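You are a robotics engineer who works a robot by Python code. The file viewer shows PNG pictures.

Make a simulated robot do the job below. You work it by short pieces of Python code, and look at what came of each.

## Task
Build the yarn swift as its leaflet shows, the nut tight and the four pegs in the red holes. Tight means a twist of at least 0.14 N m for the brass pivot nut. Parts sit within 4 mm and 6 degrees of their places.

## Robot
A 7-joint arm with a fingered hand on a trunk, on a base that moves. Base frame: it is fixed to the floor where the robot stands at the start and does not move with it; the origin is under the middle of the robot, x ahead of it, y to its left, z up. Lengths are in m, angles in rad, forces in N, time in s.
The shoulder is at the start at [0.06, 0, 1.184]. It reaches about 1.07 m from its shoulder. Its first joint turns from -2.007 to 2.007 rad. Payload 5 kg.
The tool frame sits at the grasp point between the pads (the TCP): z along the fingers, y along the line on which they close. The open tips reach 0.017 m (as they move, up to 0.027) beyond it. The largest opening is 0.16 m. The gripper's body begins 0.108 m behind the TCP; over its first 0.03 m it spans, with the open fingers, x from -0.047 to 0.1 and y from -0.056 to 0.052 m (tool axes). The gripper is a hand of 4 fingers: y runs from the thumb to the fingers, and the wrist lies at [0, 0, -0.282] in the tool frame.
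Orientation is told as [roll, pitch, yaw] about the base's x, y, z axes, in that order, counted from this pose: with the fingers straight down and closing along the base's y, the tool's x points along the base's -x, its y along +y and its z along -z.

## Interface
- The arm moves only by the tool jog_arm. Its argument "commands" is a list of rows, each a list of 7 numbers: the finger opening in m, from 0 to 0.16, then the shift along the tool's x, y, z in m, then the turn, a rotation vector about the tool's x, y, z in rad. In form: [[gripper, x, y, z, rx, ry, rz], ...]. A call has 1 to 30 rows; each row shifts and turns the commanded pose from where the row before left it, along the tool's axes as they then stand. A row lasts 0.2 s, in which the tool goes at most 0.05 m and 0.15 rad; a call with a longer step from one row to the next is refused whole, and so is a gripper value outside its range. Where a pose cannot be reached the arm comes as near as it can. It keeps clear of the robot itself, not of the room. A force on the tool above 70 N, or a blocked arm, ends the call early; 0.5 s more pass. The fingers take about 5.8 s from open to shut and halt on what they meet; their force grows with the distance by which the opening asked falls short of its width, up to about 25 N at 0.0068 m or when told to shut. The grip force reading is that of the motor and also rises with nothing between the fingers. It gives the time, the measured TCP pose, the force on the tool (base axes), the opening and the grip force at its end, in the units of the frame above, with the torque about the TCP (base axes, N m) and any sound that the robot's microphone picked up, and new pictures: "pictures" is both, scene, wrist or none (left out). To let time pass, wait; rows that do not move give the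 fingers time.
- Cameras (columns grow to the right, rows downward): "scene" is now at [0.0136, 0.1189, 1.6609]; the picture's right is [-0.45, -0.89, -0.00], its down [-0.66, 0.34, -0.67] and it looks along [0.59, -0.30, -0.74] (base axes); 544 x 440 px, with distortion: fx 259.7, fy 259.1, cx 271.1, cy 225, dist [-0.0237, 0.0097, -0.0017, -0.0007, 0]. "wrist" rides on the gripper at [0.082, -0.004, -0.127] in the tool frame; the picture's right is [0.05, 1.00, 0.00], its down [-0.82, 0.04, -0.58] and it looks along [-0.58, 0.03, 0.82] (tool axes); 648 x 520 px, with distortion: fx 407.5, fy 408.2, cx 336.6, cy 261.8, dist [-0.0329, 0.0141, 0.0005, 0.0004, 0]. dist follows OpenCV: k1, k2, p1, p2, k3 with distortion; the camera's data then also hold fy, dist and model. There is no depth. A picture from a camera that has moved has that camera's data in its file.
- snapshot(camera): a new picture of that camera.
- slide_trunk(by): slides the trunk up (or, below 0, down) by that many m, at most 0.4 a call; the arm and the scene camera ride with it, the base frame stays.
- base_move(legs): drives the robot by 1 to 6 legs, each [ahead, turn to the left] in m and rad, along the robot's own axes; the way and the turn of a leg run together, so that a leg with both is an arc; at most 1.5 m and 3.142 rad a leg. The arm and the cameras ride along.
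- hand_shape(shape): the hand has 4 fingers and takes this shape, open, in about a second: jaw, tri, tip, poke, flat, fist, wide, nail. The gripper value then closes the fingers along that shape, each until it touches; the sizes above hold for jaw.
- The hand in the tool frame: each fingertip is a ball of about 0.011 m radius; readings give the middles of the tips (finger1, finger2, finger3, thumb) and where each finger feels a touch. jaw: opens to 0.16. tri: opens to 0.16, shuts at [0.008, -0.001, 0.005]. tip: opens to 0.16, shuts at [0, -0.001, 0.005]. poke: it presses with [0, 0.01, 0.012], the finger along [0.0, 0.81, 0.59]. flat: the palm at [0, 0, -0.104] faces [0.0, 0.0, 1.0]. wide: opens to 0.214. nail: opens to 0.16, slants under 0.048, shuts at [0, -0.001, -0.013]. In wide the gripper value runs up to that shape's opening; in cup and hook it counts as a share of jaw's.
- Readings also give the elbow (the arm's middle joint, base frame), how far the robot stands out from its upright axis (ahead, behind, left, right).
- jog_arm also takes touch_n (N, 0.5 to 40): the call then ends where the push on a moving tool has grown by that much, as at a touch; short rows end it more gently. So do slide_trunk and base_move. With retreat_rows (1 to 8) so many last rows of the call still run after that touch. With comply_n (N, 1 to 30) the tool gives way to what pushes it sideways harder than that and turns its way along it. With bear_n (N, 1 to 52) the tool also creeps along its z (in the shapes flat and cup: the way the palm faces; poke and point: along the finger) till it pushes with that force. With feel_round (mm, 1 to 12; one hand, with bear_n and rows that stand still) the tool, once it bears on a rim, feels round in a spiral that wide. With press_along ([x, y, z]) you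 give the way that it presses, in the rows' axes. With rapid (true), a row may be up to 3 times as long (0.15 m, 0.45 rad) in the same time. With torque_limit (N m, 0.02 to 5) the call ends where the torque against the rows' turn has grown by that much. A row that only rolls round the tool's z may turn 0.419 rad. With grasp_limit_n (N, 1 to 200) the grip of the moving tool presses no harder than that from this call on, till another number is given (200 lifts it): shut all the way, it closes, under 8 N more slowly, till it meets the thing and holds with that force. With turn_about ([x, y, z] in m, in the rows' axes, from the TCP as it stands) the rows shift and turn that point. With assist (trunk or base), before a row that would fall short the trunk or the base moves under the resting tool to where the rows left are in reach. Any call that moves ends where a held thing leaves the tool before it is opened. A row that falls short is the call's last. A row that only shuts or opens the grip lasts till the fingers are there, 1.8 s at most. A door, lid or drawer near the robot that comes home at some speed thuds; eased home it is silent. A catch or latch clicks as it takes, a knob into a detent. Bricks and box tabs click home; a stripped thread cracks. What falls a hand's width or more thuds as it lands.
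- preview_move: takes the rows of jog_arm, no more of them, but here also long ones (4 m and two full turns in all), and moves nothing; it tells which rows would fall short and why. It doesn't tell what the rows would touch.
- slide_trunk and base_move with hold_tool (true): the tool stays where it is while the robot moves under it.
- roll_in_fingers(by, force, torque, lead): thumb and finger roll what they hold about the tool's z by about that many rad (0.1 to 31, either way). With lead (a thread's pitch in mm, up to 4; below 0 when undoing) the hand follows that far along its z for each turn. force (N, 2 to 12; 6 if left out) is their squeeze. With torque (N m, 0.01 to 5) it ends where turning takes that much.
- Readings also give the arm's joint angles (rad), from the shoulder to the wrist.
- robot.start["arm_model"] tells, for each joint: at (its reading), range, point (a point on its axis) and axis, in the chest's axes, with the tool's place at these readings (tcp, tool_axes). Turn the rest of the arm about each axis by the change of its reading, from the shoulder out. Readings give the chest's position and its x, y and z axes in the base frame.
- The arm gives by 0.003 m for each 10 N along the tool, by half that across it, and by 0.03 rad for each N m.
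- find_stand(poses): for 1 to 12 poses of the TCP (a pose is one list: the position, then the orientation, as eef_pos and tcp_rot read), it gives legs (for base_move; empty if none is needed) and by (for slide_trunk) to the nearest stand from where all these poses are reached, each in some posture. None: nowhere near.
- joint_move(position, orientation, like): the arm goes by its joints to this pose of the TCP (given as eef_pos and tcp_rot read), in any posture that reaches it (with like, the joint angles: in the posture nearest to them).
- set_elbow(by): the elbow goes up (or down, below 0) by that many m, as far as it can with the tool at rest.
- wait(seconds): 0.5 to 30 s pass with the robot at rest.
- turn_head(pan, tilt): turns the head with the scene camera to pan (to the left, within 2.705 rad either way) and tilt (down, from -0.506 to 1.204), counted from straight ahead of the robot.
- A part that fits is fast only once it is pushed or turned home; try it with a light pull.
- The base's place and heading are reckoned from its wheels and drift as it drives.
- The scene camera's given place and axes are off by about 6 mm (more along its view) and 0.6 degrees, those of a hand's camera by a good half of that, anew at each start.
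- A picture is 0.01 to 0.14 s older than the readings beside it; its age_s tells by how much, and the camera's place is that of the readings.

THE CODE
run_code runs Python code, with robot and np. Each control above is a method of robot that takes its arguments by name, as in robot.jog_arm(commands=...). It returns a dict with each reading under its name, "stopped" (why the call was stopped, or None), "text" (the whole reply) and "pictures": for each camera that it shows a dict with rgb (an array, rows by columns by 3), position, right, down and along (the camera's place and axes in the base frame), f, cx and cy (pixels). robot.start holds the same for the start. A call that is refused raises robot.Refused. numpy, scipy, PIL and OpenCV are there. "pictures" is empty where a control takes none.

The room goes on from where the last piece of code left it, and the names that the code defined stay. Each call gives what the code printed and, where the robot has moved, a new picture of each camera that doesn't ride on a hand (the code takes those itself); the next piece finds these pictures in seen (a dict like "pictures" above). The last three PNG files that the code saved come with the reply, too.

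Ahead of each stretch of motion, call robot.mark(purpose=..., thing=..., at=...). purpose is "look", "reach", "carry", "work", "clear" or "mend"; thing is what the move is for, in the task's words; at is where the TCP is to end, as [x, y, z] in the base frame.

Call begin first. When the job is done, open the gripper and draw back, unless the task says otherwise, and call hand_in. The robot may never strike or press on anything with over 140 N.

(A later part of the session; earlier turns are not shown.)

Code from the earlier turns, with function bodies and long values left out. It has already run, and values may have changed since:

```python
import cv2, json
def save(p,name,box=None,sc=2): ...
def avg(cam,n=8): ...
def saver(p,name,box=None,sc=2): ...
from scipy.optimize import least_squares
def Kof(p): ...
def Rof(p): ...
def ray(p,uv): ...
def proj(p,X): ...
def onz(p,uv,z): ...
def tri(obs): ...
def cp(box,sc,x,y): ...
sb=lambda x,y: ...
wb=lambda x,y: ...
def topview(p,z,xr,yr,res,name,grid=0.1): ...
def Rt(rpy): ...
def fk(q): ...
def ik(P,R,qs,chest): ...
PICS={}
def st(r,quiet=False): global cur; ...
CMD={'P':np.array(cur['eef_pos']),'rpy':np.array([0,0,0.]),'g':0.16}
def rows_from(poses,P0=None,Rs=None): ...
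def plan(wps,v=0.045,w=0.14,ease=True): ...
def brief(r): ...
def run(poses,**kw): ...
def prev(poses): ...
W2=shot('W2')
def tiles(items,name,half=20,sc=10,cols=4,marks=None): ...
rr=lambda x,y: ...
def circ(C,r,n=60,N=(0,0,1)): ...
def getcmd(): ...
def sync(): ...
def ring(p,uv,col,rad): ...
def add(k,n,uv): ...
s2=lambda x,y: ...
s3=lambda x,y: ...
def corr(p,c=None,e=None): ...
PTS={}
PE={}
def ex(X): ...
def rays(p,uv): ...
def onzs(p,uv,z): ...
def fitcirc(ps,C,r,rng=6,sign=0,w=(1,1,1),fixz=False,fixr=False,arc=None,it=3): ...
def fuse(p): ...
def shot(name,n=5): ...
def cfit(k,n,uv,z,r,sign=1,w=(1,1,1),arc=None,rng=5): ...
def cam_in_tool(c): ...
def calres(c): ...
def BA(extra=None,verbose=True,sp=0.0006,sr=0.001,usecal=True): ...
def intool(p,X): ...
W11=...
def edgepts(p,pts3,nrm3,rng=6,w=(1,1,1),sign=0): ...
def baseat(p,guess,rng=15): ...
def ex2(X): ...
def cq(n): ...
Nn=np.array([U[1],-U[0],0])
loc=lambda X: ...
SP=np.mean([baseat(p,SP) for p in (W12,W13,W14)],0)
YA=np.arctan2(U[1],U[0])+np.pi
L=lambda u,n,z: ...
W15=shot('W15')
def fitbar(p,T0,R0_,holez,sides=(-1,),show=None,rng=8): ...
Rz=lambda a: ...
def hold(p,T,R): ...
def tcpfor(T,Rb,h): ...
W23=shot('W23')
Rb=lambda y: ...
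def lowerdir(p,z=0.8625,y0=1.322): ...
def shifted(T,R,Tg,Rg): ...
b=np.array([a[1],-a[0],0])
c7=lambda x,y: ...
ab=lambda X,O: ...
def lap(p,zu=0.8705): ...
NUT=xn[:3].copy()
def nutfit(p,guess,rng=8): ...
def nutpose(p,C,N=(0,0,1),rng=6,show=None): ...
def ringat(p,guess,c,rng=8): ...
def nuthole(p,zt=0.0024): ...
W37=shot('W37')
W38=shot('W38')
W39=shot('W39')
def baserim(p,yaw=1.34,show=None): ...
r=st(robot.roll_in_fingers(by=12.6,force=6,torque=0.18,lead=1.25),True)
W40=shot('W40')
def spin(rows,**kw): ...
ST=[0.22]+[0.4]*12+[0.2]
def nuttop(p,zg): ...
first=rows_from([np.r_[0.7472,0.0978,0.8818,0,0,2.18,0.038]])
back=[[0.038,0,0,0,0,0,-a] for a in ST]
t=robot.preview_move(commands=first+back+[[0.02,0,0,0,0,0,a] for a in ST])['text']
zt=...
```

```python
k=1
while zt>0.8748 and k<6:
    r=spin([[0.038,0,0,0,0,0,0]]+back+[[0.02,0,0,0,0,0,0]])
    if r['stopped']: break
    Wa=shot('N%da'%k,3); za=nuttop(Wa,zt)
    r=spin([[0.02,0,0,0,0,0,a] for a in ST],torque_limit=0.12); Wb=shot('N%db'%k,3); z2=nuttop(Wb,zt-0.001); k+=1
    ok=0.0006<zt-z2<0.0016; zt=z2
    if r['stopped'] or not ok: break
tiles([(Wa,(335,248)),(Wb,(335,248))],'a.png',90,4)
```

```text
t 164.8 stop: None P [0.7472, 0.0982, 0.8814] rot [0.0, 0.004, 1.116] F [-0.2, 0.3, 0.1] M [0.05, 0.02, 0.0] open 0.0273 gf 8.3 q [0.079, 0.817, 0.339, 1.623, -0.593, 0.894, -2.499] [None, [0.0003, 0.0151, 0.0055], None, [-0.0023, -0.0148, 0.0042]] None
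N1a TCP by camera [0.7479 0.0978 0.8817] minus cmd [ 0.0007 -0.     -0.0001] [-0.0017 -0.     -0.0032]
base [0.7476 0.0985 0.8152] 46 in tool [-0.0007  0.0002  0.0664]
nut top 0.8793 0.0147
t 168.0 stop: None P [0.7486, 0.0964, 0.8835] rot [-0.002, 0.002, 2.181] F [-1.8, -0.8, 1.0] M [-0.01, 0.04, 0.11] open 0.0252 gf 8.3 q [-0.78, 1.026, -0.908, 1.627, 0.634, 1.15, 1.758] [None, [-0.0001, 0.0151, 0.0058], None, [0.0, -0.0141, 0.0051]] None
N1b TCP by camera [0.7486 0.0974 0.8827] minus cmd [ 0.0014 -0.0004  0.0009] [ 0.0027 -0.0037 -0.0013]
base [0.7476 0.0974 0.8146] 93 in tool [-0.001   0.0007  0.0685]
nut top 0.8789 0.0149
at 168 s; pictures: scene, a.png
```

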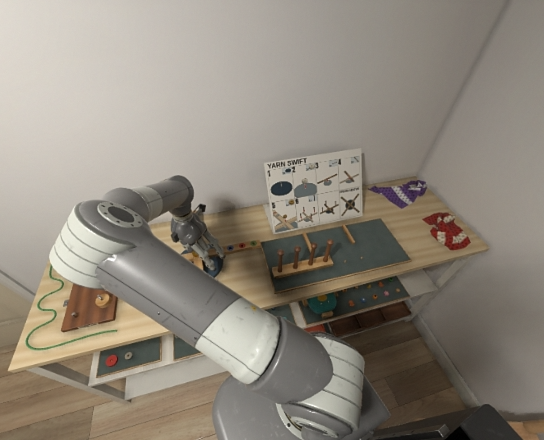

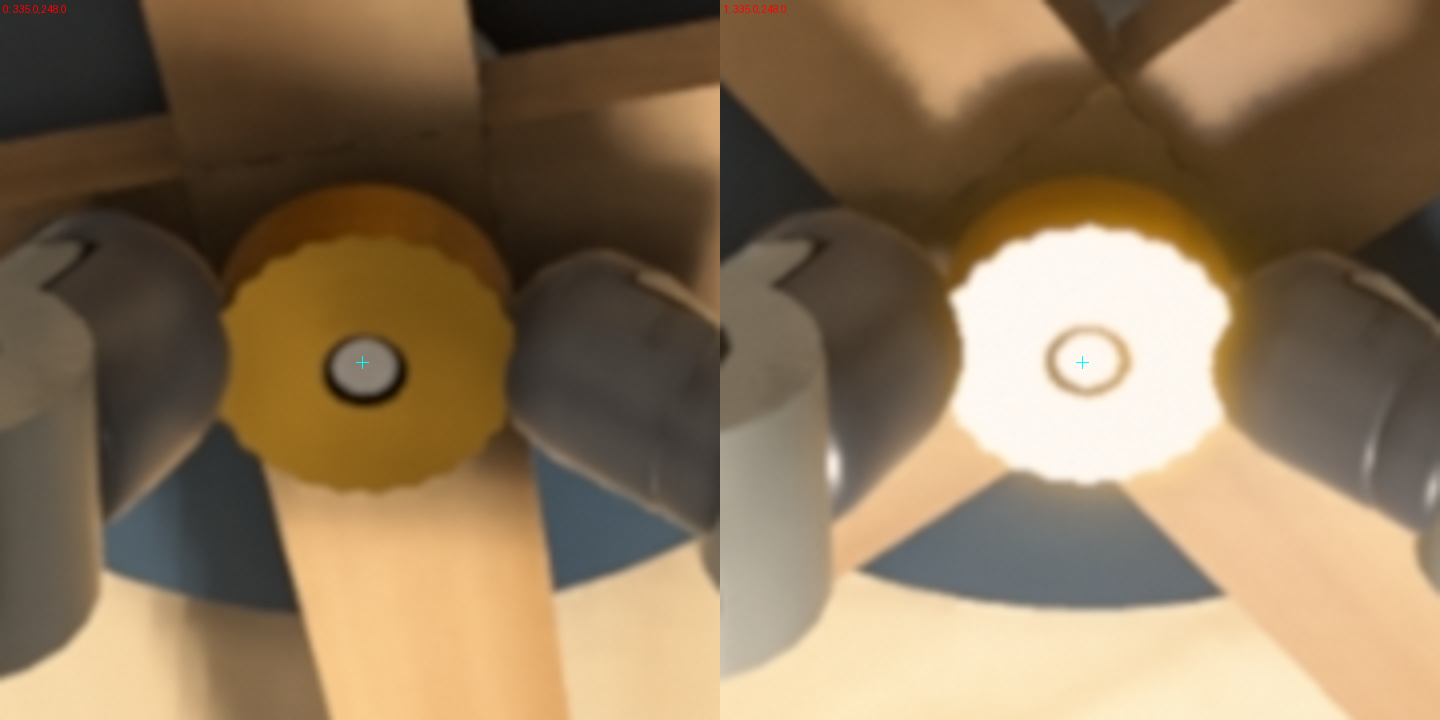

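```python
r=spin([[0.034,0,0,0,0,0,0],[0.034,0,0,0.0008,0,0,-0.14],[0.034,0,0,0,0,0,-0.3],[0.018,0,0,0,0,0,0]],grasp_limit_n=24); CMD['P'][2]-=0.0008
Wa=shot('T0'); nuttop(Wa,zt); print(CMD)
r=spin([[0.018,0,0,0,0,0,0.03]]*28,torque_limit=0.19); print(r['text']); print(CMD)
Wb=shot('T1'); nuttop(Wb,zt); tiles([(Wa,(335,248)),(Wb,(335,248))],'a.png',60,6)
```

```text
t 171.6 stop: None P [0.747, 0.0984, 0.882] rot [-0.001, 0.001, 2.624] F [1.4, 1.4, -0.2] M [-0.03, 0.03, 0.17] open 0.0268 gf 23.5 q [-0.721, 0.967, -0.803, 1.628, 0.548, 1.077, 1.396] [None, [-0.0021, 0.0153, 0.0053], None, [0.0013, -0.0144, 0.0046]] None
T0 TCP by camera [0.7478 0.0992 0.8808] minus cmd [ 0.0006  0.0014 -0.0002] [-0.0007 -0.0015  0.0049]
base [0.747  0.0987 0.8144] 62 in tool [-0.0004  0.0003  0.067 ]
nut top 0.8785 0.015
{'P': array([0.7472, 0.0978, 0.881 ]), 'rpy': array([0.  , 0.  , 2.62]), 'g': 0.018}
t 177.6 stop: stopped in row 26: the torque grew by the amount asked; the commanded pose is now the measured one P [0.7472, 0.0985, 0.882] rot [-0.001, 0.0, 1.875] F [-0.4, 2.0, -0.4] M [-0.01, 0.04, 0.28] open 0.0265 gf 24.4 q [-0.819, 1.075, -0.979, 1.623, 0.684, 1.21, 2.011] [None, [-0.0005, 0.0152, 0.005], None, [0.0003, -0.0147, 0.0026]] None
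time: 177.6
eef_pos: [0.7472, 0.0985, 0.882]
tcp_rot: [-0.001, 0.0, 1.875]
ft_force: [-0.4, 2.0, -0.4]
moment: [-0.01, 0.04, 0.28]
opening: 0.0265
grasp_force: 24.4
shape: tip
fingertips: [[0.0304, 0.0943, 0.0038], [-0.0004, 0.0223, 0.0048], [-0.0307, 0.103, 0.0026], [-0.0006, -0.024, 0.0041]]
touch: [-, [-0.0005, 0.0152, 0.005], -, [0.0003, -0.0147, 0.0026]]
joint angles: [-0.819, 1.075, -0.979, 1.623, 0.684, 1.21, 2.011]
elbow: [0.423, 0.2308, 1.3484]
joints allow a turn about the tool's z of: [1.571, -6.283]
trunk travel left (down, up): [-0.792, 0.198]
robot x, y, heading: [0.1022, -0.0011, -0.001]
stands out: [0.726, 0.302, 0.345, 0.345]
chest position: [0.1027, 0.0005, 1.1835]
chest axes: [[1.0, -0.0008, -0.0001], [0.0008, 1.0, -0.0001], [0.0001, 0.0001, 1.0]]
head pan, tilt: [-0.473, 0.84]
stopped in row 26: the torque grew by the amount asked; the commanded pose is now the measured one
{'P': array([0.7479, 0.0982, 0.8815]), 'rpy': array([-0.0008, -0.    ,  1.8665]), 'g': 0.018}
T1 TCP by camera [0.7474 0.0976 0.8818] minus cmd [-0.0004 -0.0006  0.0003] [-0.0005  0.0009  0.0098]
base [0.7469 0.0983 0.8149] 90 in tool [-0.0004  0.0003  0.067 ]
nut top 0.8783 0.0149
at 178 s; pictures: scene, a.png
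```

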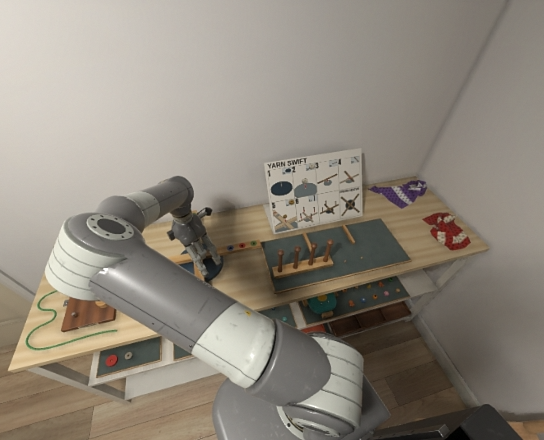

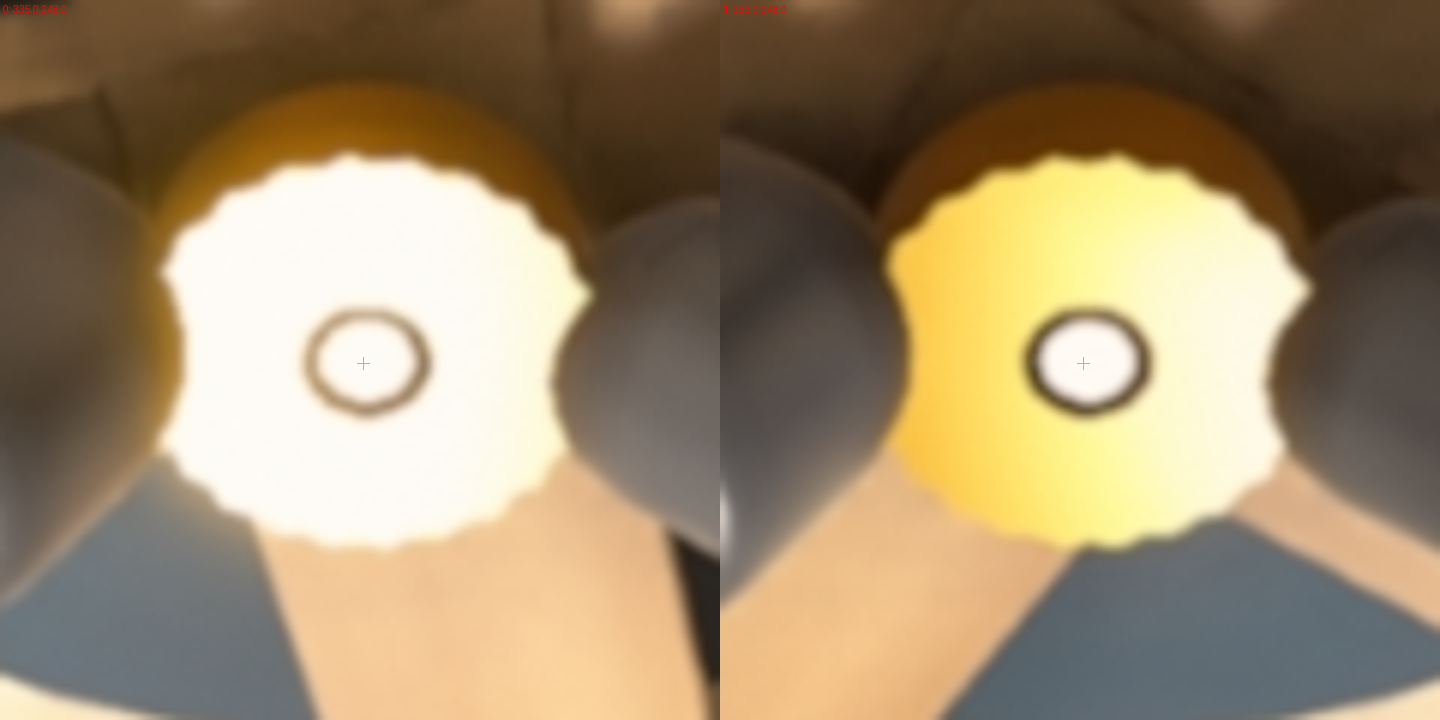

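```python
S4=avg('scene',10); PICS['S4']=S4; q=corr(S4,None,PE['S2'])
tiles([(q,proj(q,[0.45,-0.55,0.81])[0],proj(q,circ(np.r_[NUT[:2],0.8103],0.015,12)))],'a.png',35,12)
im=np.clip((np.asarray(W15['rgb'],float)/255)**0.5*300,0,255).astype(np.uint8); saver({'rgb':im},'b.png',(160,380,230,450),12)
q=cq('W12'); PG=[L(0.061+0.06*i,-0.081,0.826) for i in range(4)]
its=[]
for n in ('W1','W2'):
    for i in (0,1,2): its.append((cq(n),proj(cq(n),PG[i]+[0,0,0.06])[0],proj(cq(n),[PG[i]+[0,0,z] for z in np.arange(0,0.131,0.01)])))
tiles(its,'c.png',50,5,3)
```

```text
at 178 s; pictures: a.png, b.png, c.png
```

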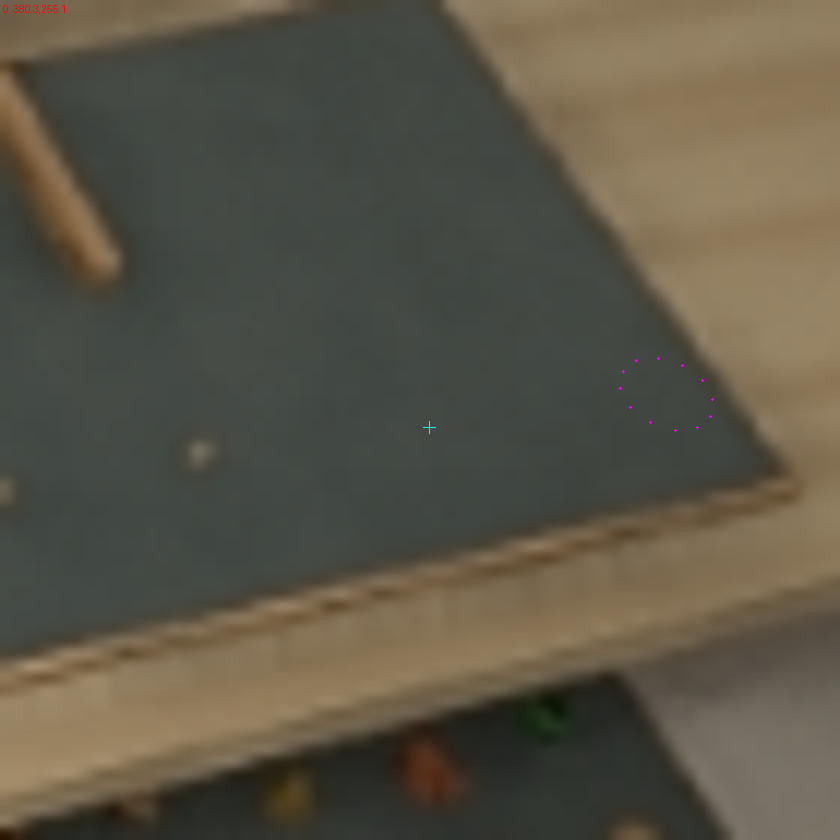

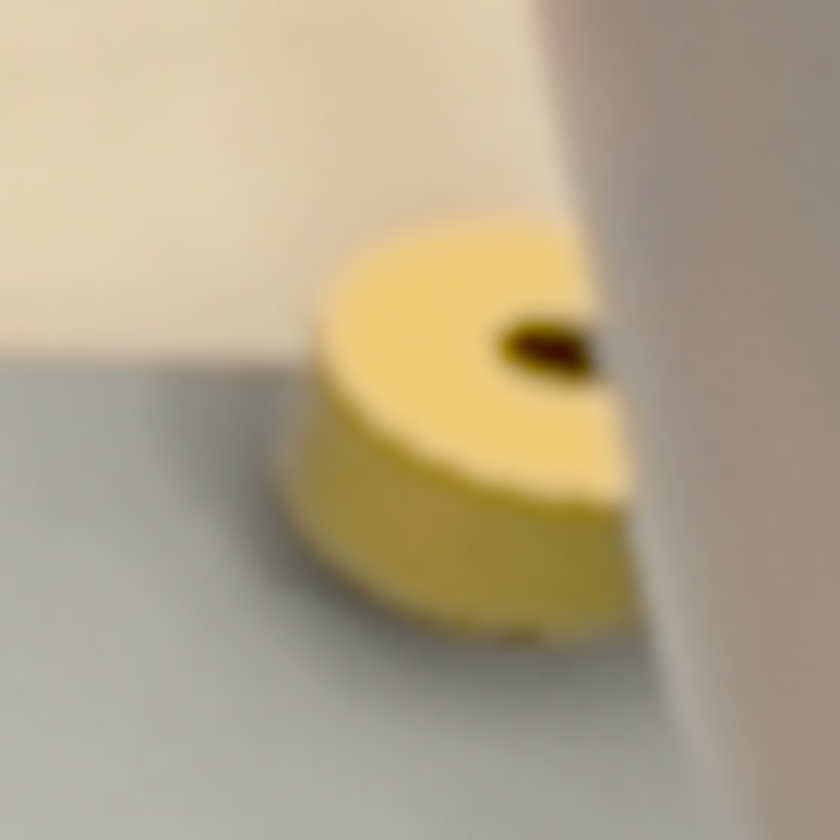

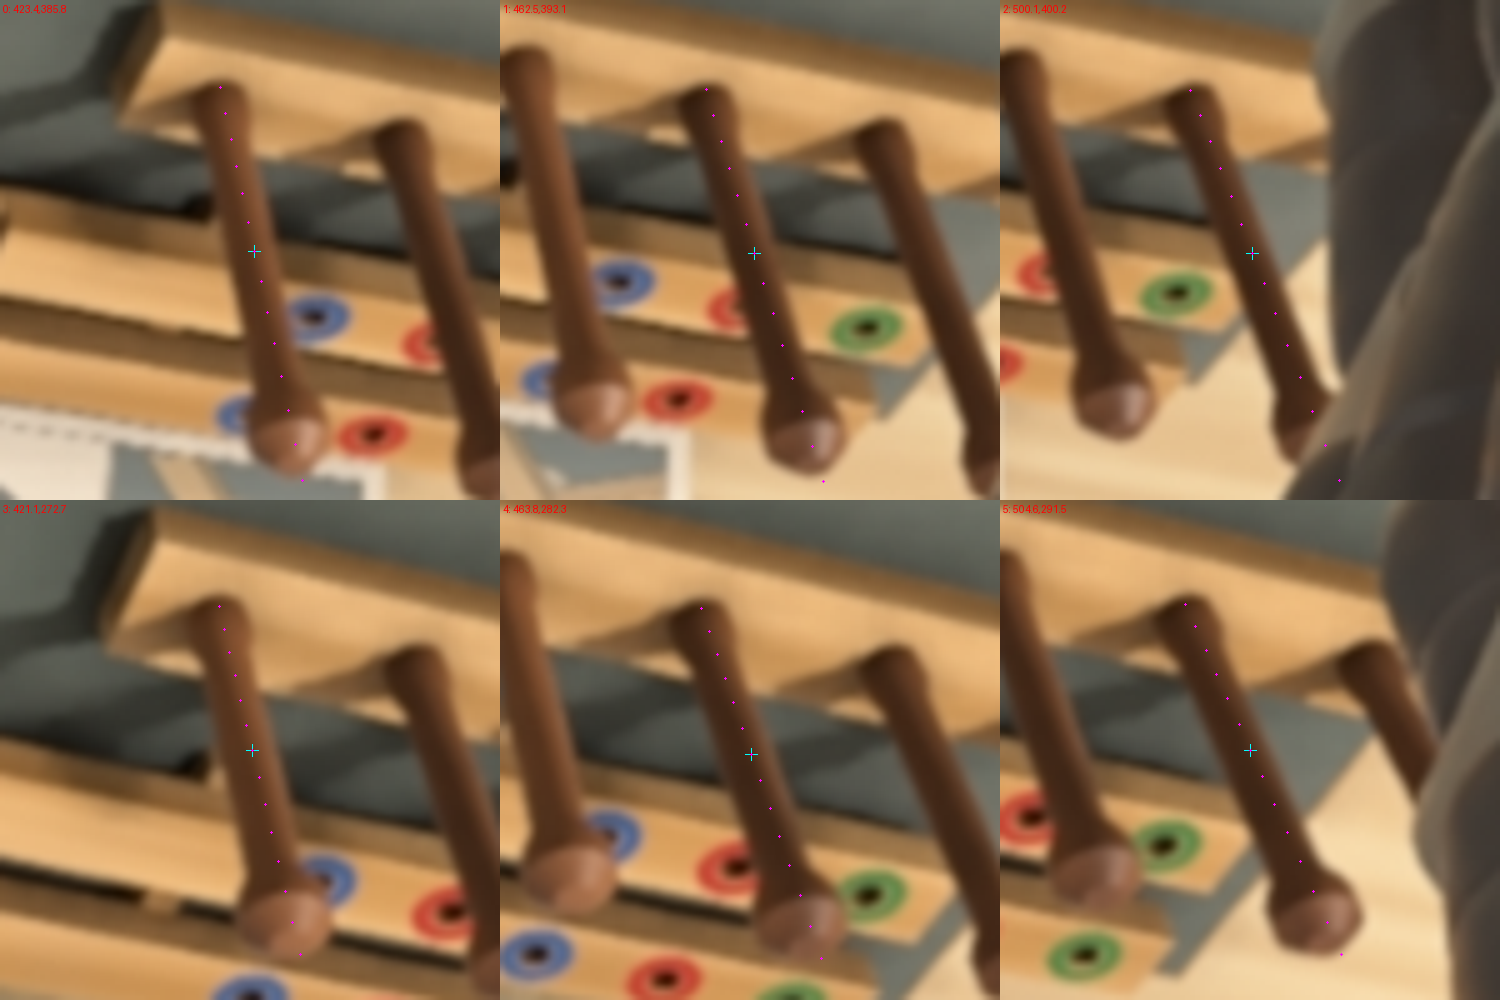

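```python
def tl(k,x,y): uv=its[k][1]; return cp((int(round(uv[0]))-50,int(round(uv[1]))-50),5,x%500,y%500)
c12=lambda x,y:cp((300,395),7,x,y)
for nm,obs in dict(b0=[('W1',tl(0,222,99)),('W2',tl(3,221,620)),('S2',s2(590,495))],k0=[('W1',tl(0,288,432)),('W2',tl(3,284,915)),('S2',s2(632,340))],
  b1=[('W1',tl(1,707,101)),('W2',tl(4,702,623)),('W12',c12(502,530-0)) if False else ('W12',c12(637,703))],k1=[('W1',tl(1,803,434)),('W2',tl(4,802,920)),('S2',s2(487,367))],
  b2=[('W1',tl(2,1192,102)),('W2',tl(5,1187,618)),('W12',c12(502,532))],k2=[('W2',tl(5,1314,913)),('S2',s2(338,395))]).items():
    X,e=tri([(cq(n),u) for n,u in obs]); print(nm,loc(X),e)
for u in ((348,335),(502,532),(637,703)): print(loc(onz(cq('W12'),c12(*u),0.8283)))
B_=onz(cq('W12'),c12(403,100),0.8103); print('block corner',loc(B_),[(z,(proj(cq('W12'),B_+[0,0,z])[0]-[300,395]+.5)*7) for z in (0.016,0.018,0.02)])
q=corr(W11); x=fitcirc([q],PTS['nrR'],0.005,rng=5,sign=1,w=(1,1,0),fixz=True)[0]; print('peg hole',x)
saver(W23,'a.png',(530,0,648,220),5); saver(W2,'b.png',(320,320,400,410),12)
```

```text
b0 [ 0.0608 -0.0803  0.8314] [0.0011, 0.0003, 0.0013]
k0 [ 0.0613 -0.0789  0.9406] [0.0005, 0.0009, 0.0014]
b1 [ 0.1217 -0.0787  0.8291] [0.0004, 0.0003, 0.0002]
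k1 [ 0.1213 -0.0787  0.9412] [0.0003, 0.0005, 0.0005]
b2 [ 0.1819 -0.0785  0.829 ] [0.0003, 0.0001, 0.0002]
k2 [ 0.1812 -0.078   0.9409] [0.0004, 0.0004]
[ 0.2406 -0.0784  0.8283]
[ 0.1804 -0.0789  0.8283]
[ 0.1197 -0.0792  0.8283]
block corner [ 0.2644 -0.0588  0.8103] [(0.016, array([408.3939, 200.7786])), (0.018, array([409.0278, 213.7717])), (0.02, array([409.6669, 226.8706]))]
peg hole [ 0.5488 -0.5734  0.8387  0.0053]
at 178 s; pictures: a.png, b.png
```

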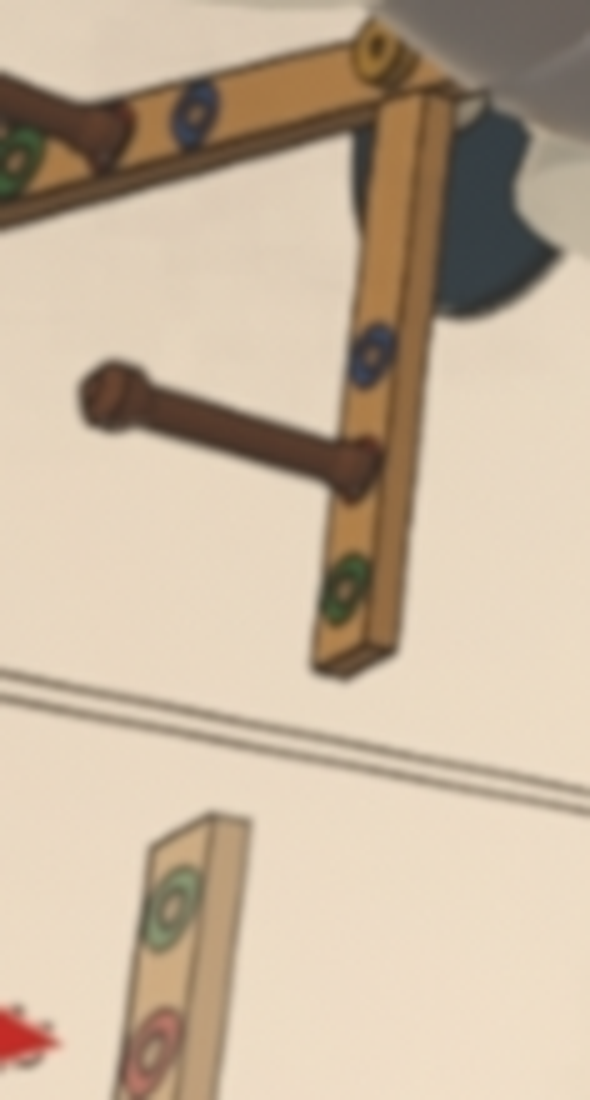

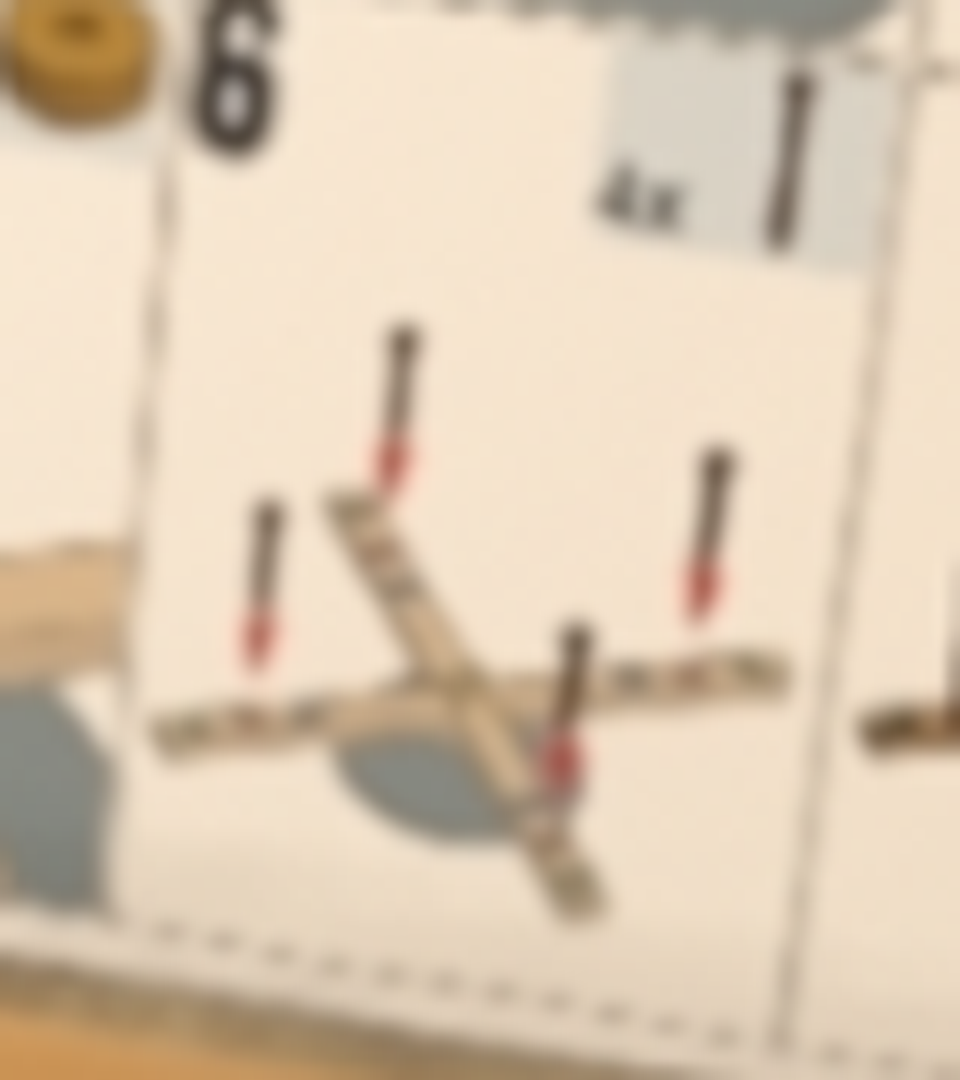

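```python
P=CMD['P'].copy(); e=CMD['rpy'].copy()
robot.mark(purpose='clear',thing='brass pivot nut',at=[float(P[0]),float(P[1]),0.91])
run([np.r_[P,e,0.042]])
PU=[0.2408,0.181,0.121,0.061]; PN=-0.0787; ZG=0.883
robot.mark(purpose='reach',thing='peg',at=[float(v) for v in L(PU[0],PN+0.001,ZG)])
ps=plan([np.r_[P+[0,0,0.028],0,0,2.05,0.044],np.r_[L(0.43,-0.04,0.925),0,0,3.6,0.044],np.r_[L(PU[0]+0.035,PN+0.001,0.893),0,0,YA,0.042]],w=0.145); prev(ps)
run(ps); WP=shot('P0a'); saver(WP,'a.png',None,2)
```

```text
t 179.8 stop: None P [0.7472, 0.0987, 0.8819] rot [0.002, 0.001, 1.865] F [0.7, 0.8, -0.4] M [0.01, -0.01, -0.05] open 0.0412 gf 0.0 q [-0.82, 1.075, -0.981, 1.625, 0.688, 1.211, 2.018]
   mean force: [-0.06, -0.07, -0.1]
   fingertips: [[0.0297, 0.1235, -0.0148], [-0.0001, 0.0323, 0.0068], [-0.029, 0.1252, -0.0143], [0.0001, -0.0329, 0.0038]]
   joints allow a turn about the tool's z of: [1.571, -6.283]
   chest position: [0.1027, 0.0006, 1.1835]
   err [-0.0007  0.0005  0.0004] [-0.0018  0.0023 -0.0015]
20 every row is in reach
fingertips at the last pose, as now bent (base frame): [[0.701, -0.119, 0.907], [0.604, -0.128, 0.886], [0.688, -0.178, 0.908], [0.541, -0.113, 0.889]]
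t 184.1 stop: None P [0.5756, -0.12, 0.8927] rot [0.001, 0.005, -1.795] F [-0.4, 0.2, 0.8] M [0.0, 0.02, -0.01] open 0.0441 gf 0.1 q [-0.045, 0.517, -0.372, 2.18, 0.239, 0.588, -0.552]
   fingertips: [[0.0297, 0.1235, -0.0148], [0.0, 0.0314, 0.0065], [-0.029, 0.1252, -0.0143], [-0.0003, -0.0342, 0.0039]]
   joints allow a turn about the tool's z of: [4.887, -3.491]
   chest position: [0.1022, 0.0002, 1.1813]
   err [ 0.0021  0.0008 -0.0003] [ 0.0047 -0.0021  0.0021]
P0a TCP by camera [ 0.5755 -0.1207  0.8932] minus cmd [0.0019 0.0001 0.0002] [ 0.0033 -0.001   0.0015]
at 184 s; pictures: scene, a.png
```

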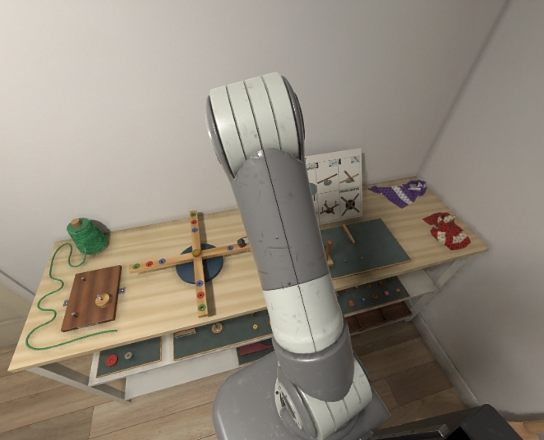

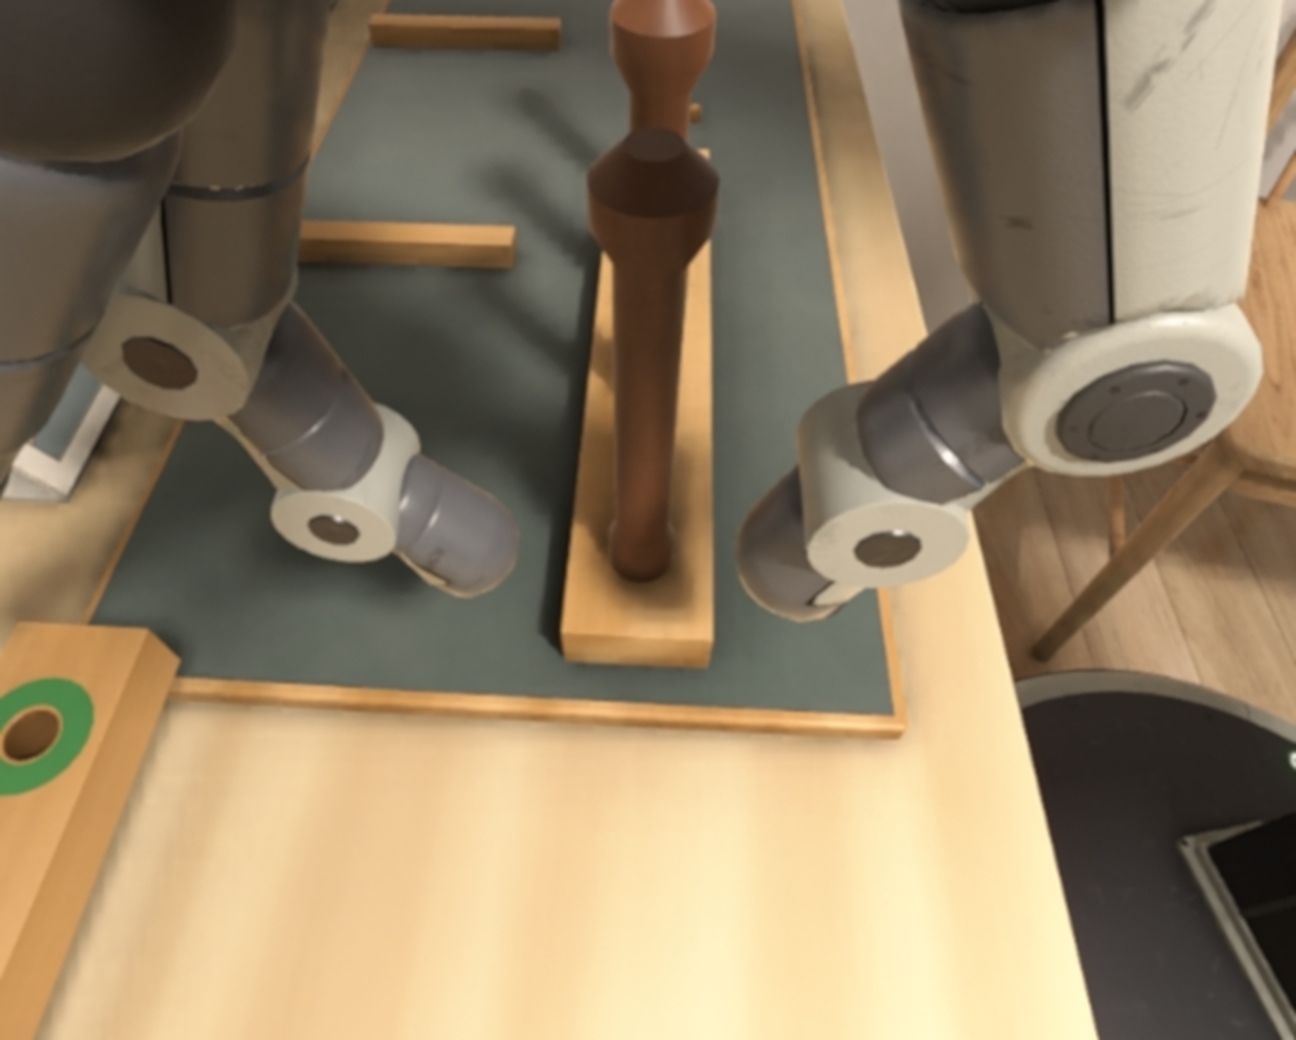

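```python
def arcfit(p,C,r,near=True,lim=0.0,rng=6,fixr=False,sign=0,w=None):
    q=corr(p); x=np.r_[C[:2],r]; z=C[2]
    for k in range(3):
        c=np.r_[x[:2],z]; P=circ(c,x[2],90); D=(P-c)/x[2]; v=q['position']-c; v[2]=0; v/=np.linalg.norm(v); m=(D@v)*(1 if near else -1)>lim
        e=edgepts(q,P[m],D[m],max(3,rng/2**k),w,sign); X=onzs(q,e,z)[:,:2]
        s=least_squares(lambda x:np.r_[np.linalg.norm(X-x[:2],axis=1)-x[2],(x[2]-r)*1e3*fixr],x,loss='cauchy',f_scale=0.0002,x_scale=0.001); x=s.x
    return np.r_[x[:2],z,x[2]]
q=corr(WP)
f_=arcfit(WP,onz(q,rr(641,556),0.8273),0.009,lim=-0.1); print(loc(f_[:3]),f_[3])
for z in (0.951,0.953): t_=arcfit(WP,onz(q,rr(657,145),z),0.005,lim=-2,rng=4); print(loc(t_[:3]),t_[3])
for z in (0.941,0.943): k_=arcfit(WP,onz(q,rr(654,181),z),0.011,lim=-0.1,rng=4); print(loc(k_[:3]),k_[3])
print(loc(WP['P']),loc(CMD['P']))
tiles([(q,proj(q,v[:3])[0],np.r_[tuple(proj(q,circ(u[:3],u[3],24)) for u in (f_,t_,k_))]) for v in (f_,k_)],'a.png',45,7)
```

```text
[ 0.2401 -0.0783  0.8273] 0.008700729244086674
[ 0.2398 -0.0784  0.951 ] 0.0050153070111512744
[ 0.2432 -0.0785  0.953 ] 0.004882702090827536
[ 0.2336 -0.0783  0.941 ] 0.011525169203520652
[ 0.2367 -0.0784  0.943 ] 0.011248509711232214
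[ 0.2767 -0.0759  0.893 ] [ 0.2758 -0.0777  0.893 ]
at 184 s; pictures: a.png
```

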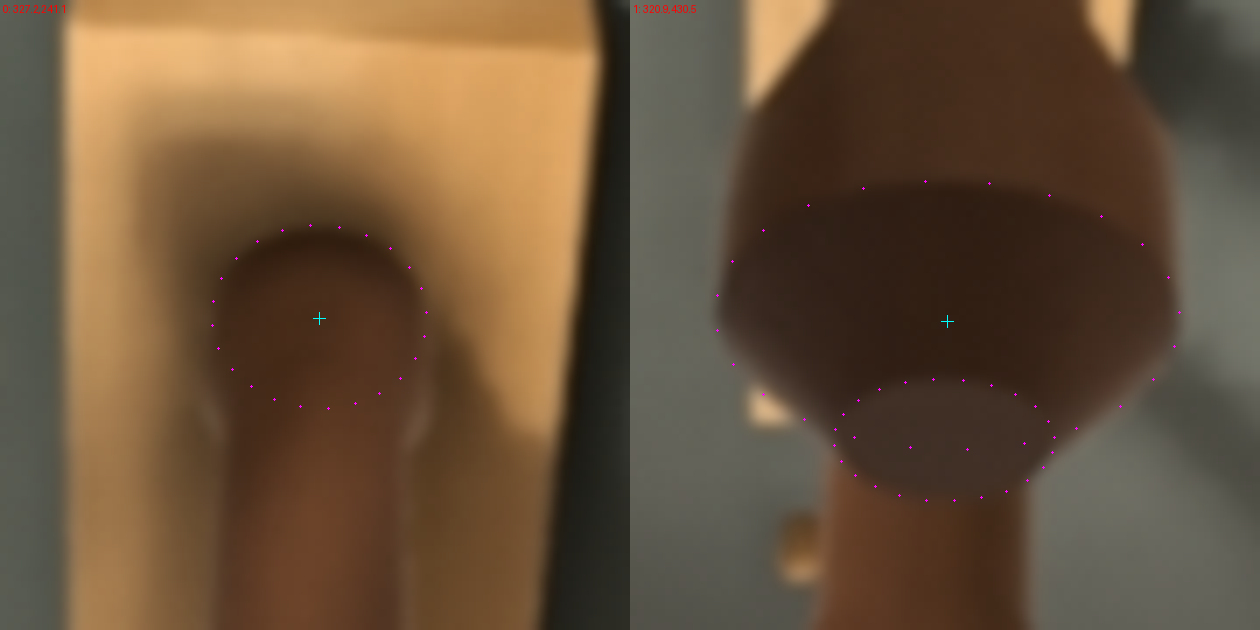

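```python
def pegfit(p,foot,rng=7,show=None):
    "foot and top of an upright peg whose foot height is known"
    f_=arcfit(p,foot,0.0087,lim=-0.1,rng=rng,fixr=True)[:3]; t_=arcfit(p,f_+[0,0,0.124],0.005,lim=-2,rng=rng+4,fixr=True)[:3]
    print('peg foot',f_,'in tool',intool(p,f_),'top in tool',intool(p,t_),'lean',(t_-f_)[:2]/0.124)
    if show: q=corr(p); tiles([(q,proj(q,v)[0],np.r_[proj(q,circ(f_,0.0087,24)),proj(q,circ(t_,0.005,24))]) for v in (f_,t_)],show,45,7)
    return f_,t_
def grab(i,f_,Wp):
    err=Wp['P']-CMD['P']; G=np.r_[(f_+0.001*Nn-0.7*err)[:2],ZG]
    run(plan([np.r_[G,0,0,YA,0.034]],v=0.016)); p=shot('P%db'%i,3); f_,t_=pegfit(p,f_); d=intool(p,f_+(t_-f_)*0.4); print('shaft in tool',d)
    if abs(d[0])>0.003 or abs(d[1]+0.001)>0.003: saver(p,'a.png'); return None
    ps=[]
    if abs(d[0])>0.0008 or abs(d[1]+0.001)>0.001: G=G+p['R']@[d[0],d[1]+0.001,0]; ps=[np.r_[G,0,0,YA,0.029]]
    run(ps+[np.r_[G,0,0,YA,0.004]],grasp_limit_n=22); p=shot('P%dc'%i,3); f_,t_=pegfit(p,f_,show='b.png'); return p,intool(p,f_)
res=grab(0,f_[:3],WP)
if res and cur['grasp_force']>15:
    p,hp=res; G=CMD['P'].copy(); HOLE=np.r_[(SP+0.17*b)[:2],0.8625]
    robot.mark(purpose='carry',thing='peg',at=[float(HOLE[0]),float(HOLE[1]),0.918])
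    run([np.r_[G+[0,0,z],0,0,YA,0.004] for z in (0.003,0.009,0.018,0.03,0.038)]); p=shot('P0d'); pegfit(p,p['P']+p['R']@hp,show='c.png'); saver(p,'a.png',None,1.5)
```

```text
t 185.6 stop: None P [0.5657, -0.1556, 0.8831] rot [0.001, 0.003, -1.797] F [-0.1, 0.3, -0.3] M [0.0, 0.01, 0.02] open 0.0335 gf 0.0 q [0.059, 0.541, -0.353, 2.175, 0.255, 0.564, -0.639]
   fingertips: [[0.0307, 0.122, -0.0127], [-0.0004, 0.0273, 0.006], [-0.0297, 0.1233, -0.0129], [0.0001, -0.0305, 0.0035]]
   joints allow a turn about the tool's z of: [5.061, -3.491]
   chest position: [0.1023, 0.0001, 1.1813]
   err [0.0012 0.0004 0.0001] [ 0.0027 -0.0016  0.0001]
P0b TCP by camera [ 0.5654 -0.1569  0.8828] minus cmd [ 0.0009 -0.001  -0.0002] [ 0.0033 -0.0014 -0.0011]
peg foot [ 0.5659 -0.1543  0.8273] in tool [ 0.0018 -0.0001  0.0557] top in tool [ 0.0027 -0.0001 -0.0683] lean [0.     0.0041]
shaft in tool [ 0.0022 -0.0001  0.0061]
t 187.5 stop: None P [0.5663, -0.1546, 0.881] rot [0.001, 0.003, -1.797] F [0.9, -0.9, -0.6] M [0.0, -0.03, 0.02] open 0.0104 gf 21.9 q [0.054, 0.543, -0.353, 2.175, 0.257, 0.562, -0.634]
   fingertips: [[0.0298, 0.111, -0.004], [-0.0004, 0.0146, 0.0062], [-0.0299, 0.1109, -0.0038], [0.0007, -0.0171, 0.0034]]
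   touch: [-, [-0.0007, 0.0078, 0.0051], -, [0.0002, -0.0072, 0.0042]]
   joints allow a turn about the tool's z of: [4.887, -3.491]
   chest position: [0.1023, 0.0001, 1.1813]
   err [ 0.0004 -0.0006 -0.002 ] [ 0.0027 -0.0016  0.0001]
P0c TCP by camera [ 0.565  -0.1547  0.8816] minus cmd [-0.0008 -0.0007 -0.0014] [ 0.0012 -0.0011 -0.0001]
peg foot [ 0.5646 -0.1548  0.8273] in tool [-0.0005 -0.0011  0.054 ] top in tool [ 0.0009 -0.0015 -0.07  ] lean [-0.0024  0.0095]
t 188.9 stop: None P [0.5661, -0.1543, 0.9213] rot [0.003, 0.003, -1.797] F [0.1, -0.6, -0.7] M [0.03, 0.01, -0.02] open 0.0105 gf 22.7 q [0.007, 0.456, -0.407, 2.175, 0.166, 0.66, -0.602]
   fingertips: [[0.0304, 0.0954, 0.0042], [-0.0004, 0.0146, 0.0062], [-0.0304, 0.0945, 0.0039], [-0.0006, -0.016, 0.003]]
   touch: [-, [0.0003, 0.0067, 0.0051], -, [0.0003, -0.0073, 0.0044]]
   joints allow a turn about the tool's z of: [5.061, -3.316]
   chest position: [0.1023, 0.0001, 1.1813]
   err [ 0.0002 -0.0003  0.0003] [ 0.0023 -0.0036  0.0001]
P0d TCP by camera [ 0.5661 -0.1548  0.9209] minus cmd [ 0.0003 -0.0007 -0.0001] [ 0.003  -0.0014 -0.0008]
peg foot [ 0.5642 -0.1543  0.8671] in tool [-0.0003 -0.002   0.054 ] top in tool [ 0.0034 -0.004  -0.07  ] lean [-0.0116  0.0301]
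at 189 s; pictures: scene, b.png, c.png, a.png
```

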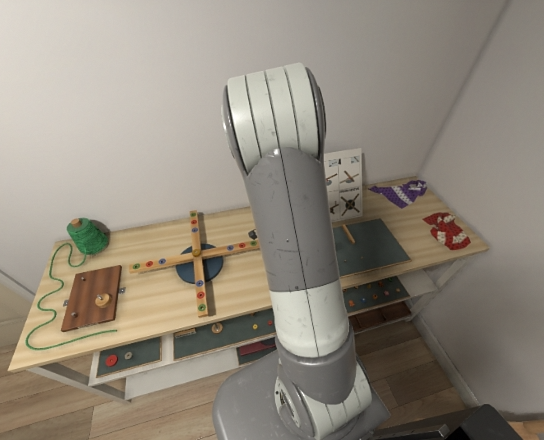

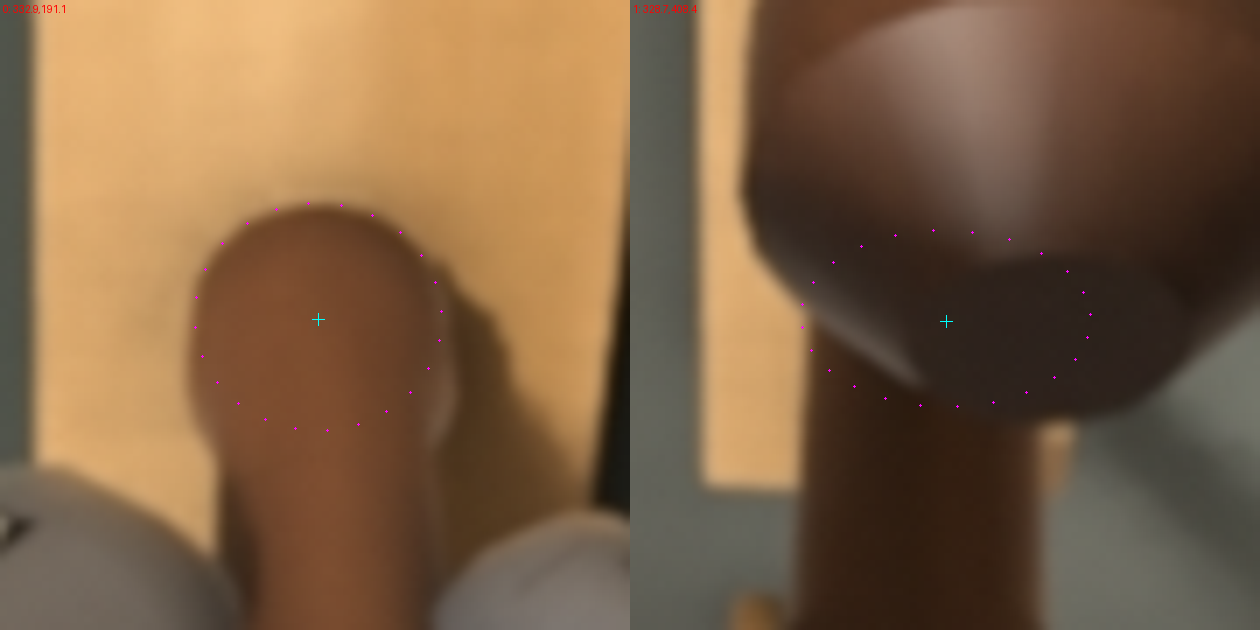

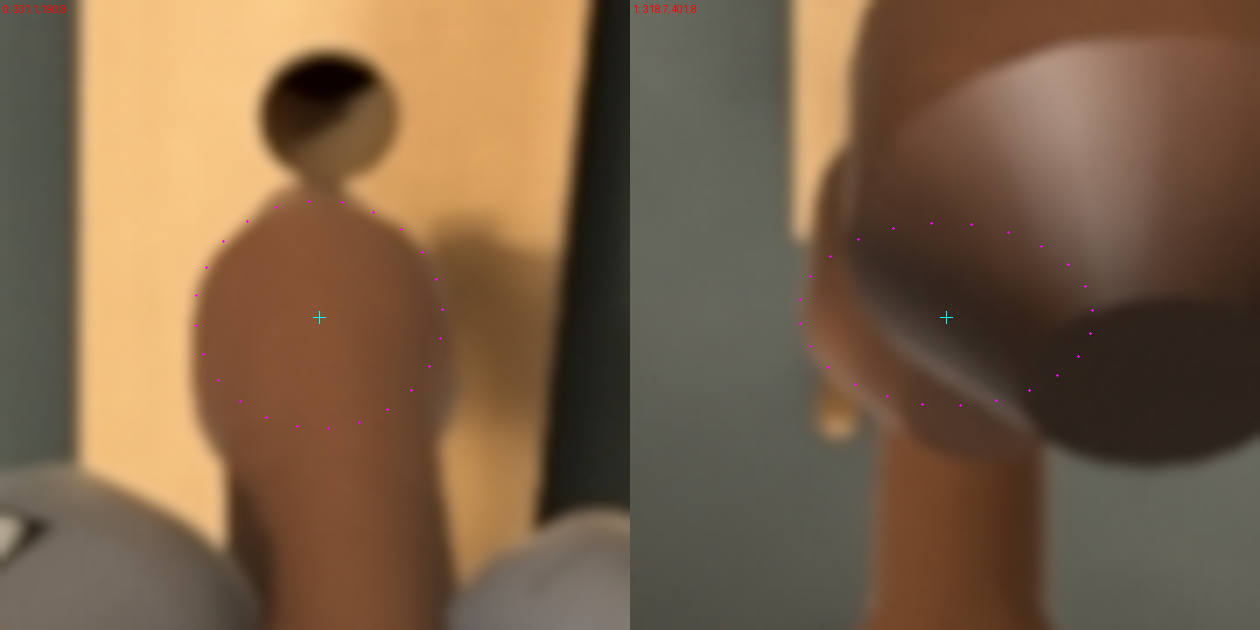

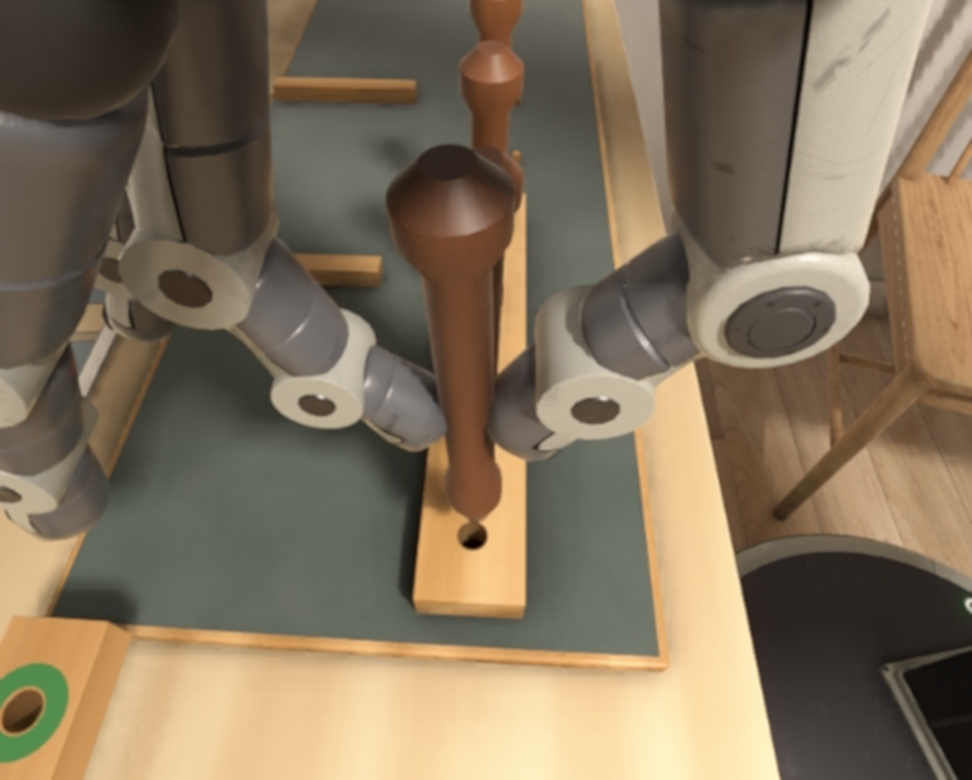

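```python
def gradmag(p):
    im=cv2.GaussianBlur(np.sqrt(np.asarray(p['rgb'],np.float32)+8),(0,0),0.9); return cv2.Sobel(im,-1,1,0),cv2.Sobel(im,-1,0,1)
def topsearch(p,guess,span=0.012,ax=(0,0,1)):
    q=corr(p); gx,gy=gradmag(p); ax=np.array(ax,float); v=q['position']-guess; v[2]=0; v/=np.linalg.norm(v)
    D1=circ([0,0,0],1,40,ax); D2=circ([0,0,0],1,80,ax); D2=D2[D2@v>-0.05]; O=np.r_[D1*0.005,D2*0.011-0.006*ax]; D=np.r_[D1,D2]
    def score(c):
        u=proj(q,c+O); T_=proj(q,c+O+0.0003*np.cross(ax,D))-u; n=np.c_[T_[:,1],-T_[:,0]]; n/=np.linalg.norm(n,axis=1)[:,None]; u=u.astype(np.float32)
        g=cv2.remap(gx,u[None,:,0],u[None,:,1],cv2.INTER_LINEAR)[0]*n[:,:1]+cv2.remap(gy,u[None,:,0],u[None,:,1],cv2.INTER_LINEAR)[0]*n[:,1:]
        return np.sqrt(np.linalg.norm(g,axis=1)).mean()
    c=np.array(guess,float)
    for s_,d_ in ((span,0.0005),(0.0006,0.0001)):
        cs=[c+[x,y,0] for x in np.arange(-s_,s_+1e-9,d_) for y in np.arange(-s_,s_+1e-9,d_)]; c=cs[int(np.argmax([score(k) for k in cs]))]
    return c
def pegfit(p,foot,rng=7,show=None,top=None):
    f_=arcfit(p,foot,0.0087,lim=-0.1,rng=rng,fixr=True)[:3]; t_=topsearch(p,f_+[0,0,0.124] if top is None else top)
    t_=topsearch(p,t_,0.001,(t_-f_)/np.linalg.norm(t_-f_))
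    print('peg foot',f_,'in tool',intool(p,f_),'top in tool',intool(p,t_),'lean',(t_-f_)[:2]/0.124)
    if show: q=corr(p); tiles([(q,proj(q,v)[0],np.r_[proj(q,circ(f_,0.0087,24)),proj(q,circ(t_,0.005,24))]) for v in (f_,t_)],show,50,6)
    return f_,t_
p=PICS['P0d']; f_,t_=pegfit(p,p['P']+p['R']@hp,show='a.png')
q=corr(p); gr=ringat(p,onz(q,(647.2-22/1.5,519.2-711/1.5),0.8625),'g'); print(loc(gr),np.arctan2(*(SP-gr)[1::-1]))
```

```text
peg foot [ 0.5642 -0.1543  0.8671] in tool [-0.0003 -0.002   0.054 ] top in tool [ 0.      0.0036 -0.07  ] lean [ 0.0419 -0.0097]
ring g [ 0.7002 -0.1124  0.8625  0.0124] 3e-05 55
[0.3124 0.0438 0.8625] 1.3502850148969547
at 189 s; pictures: a.png
```

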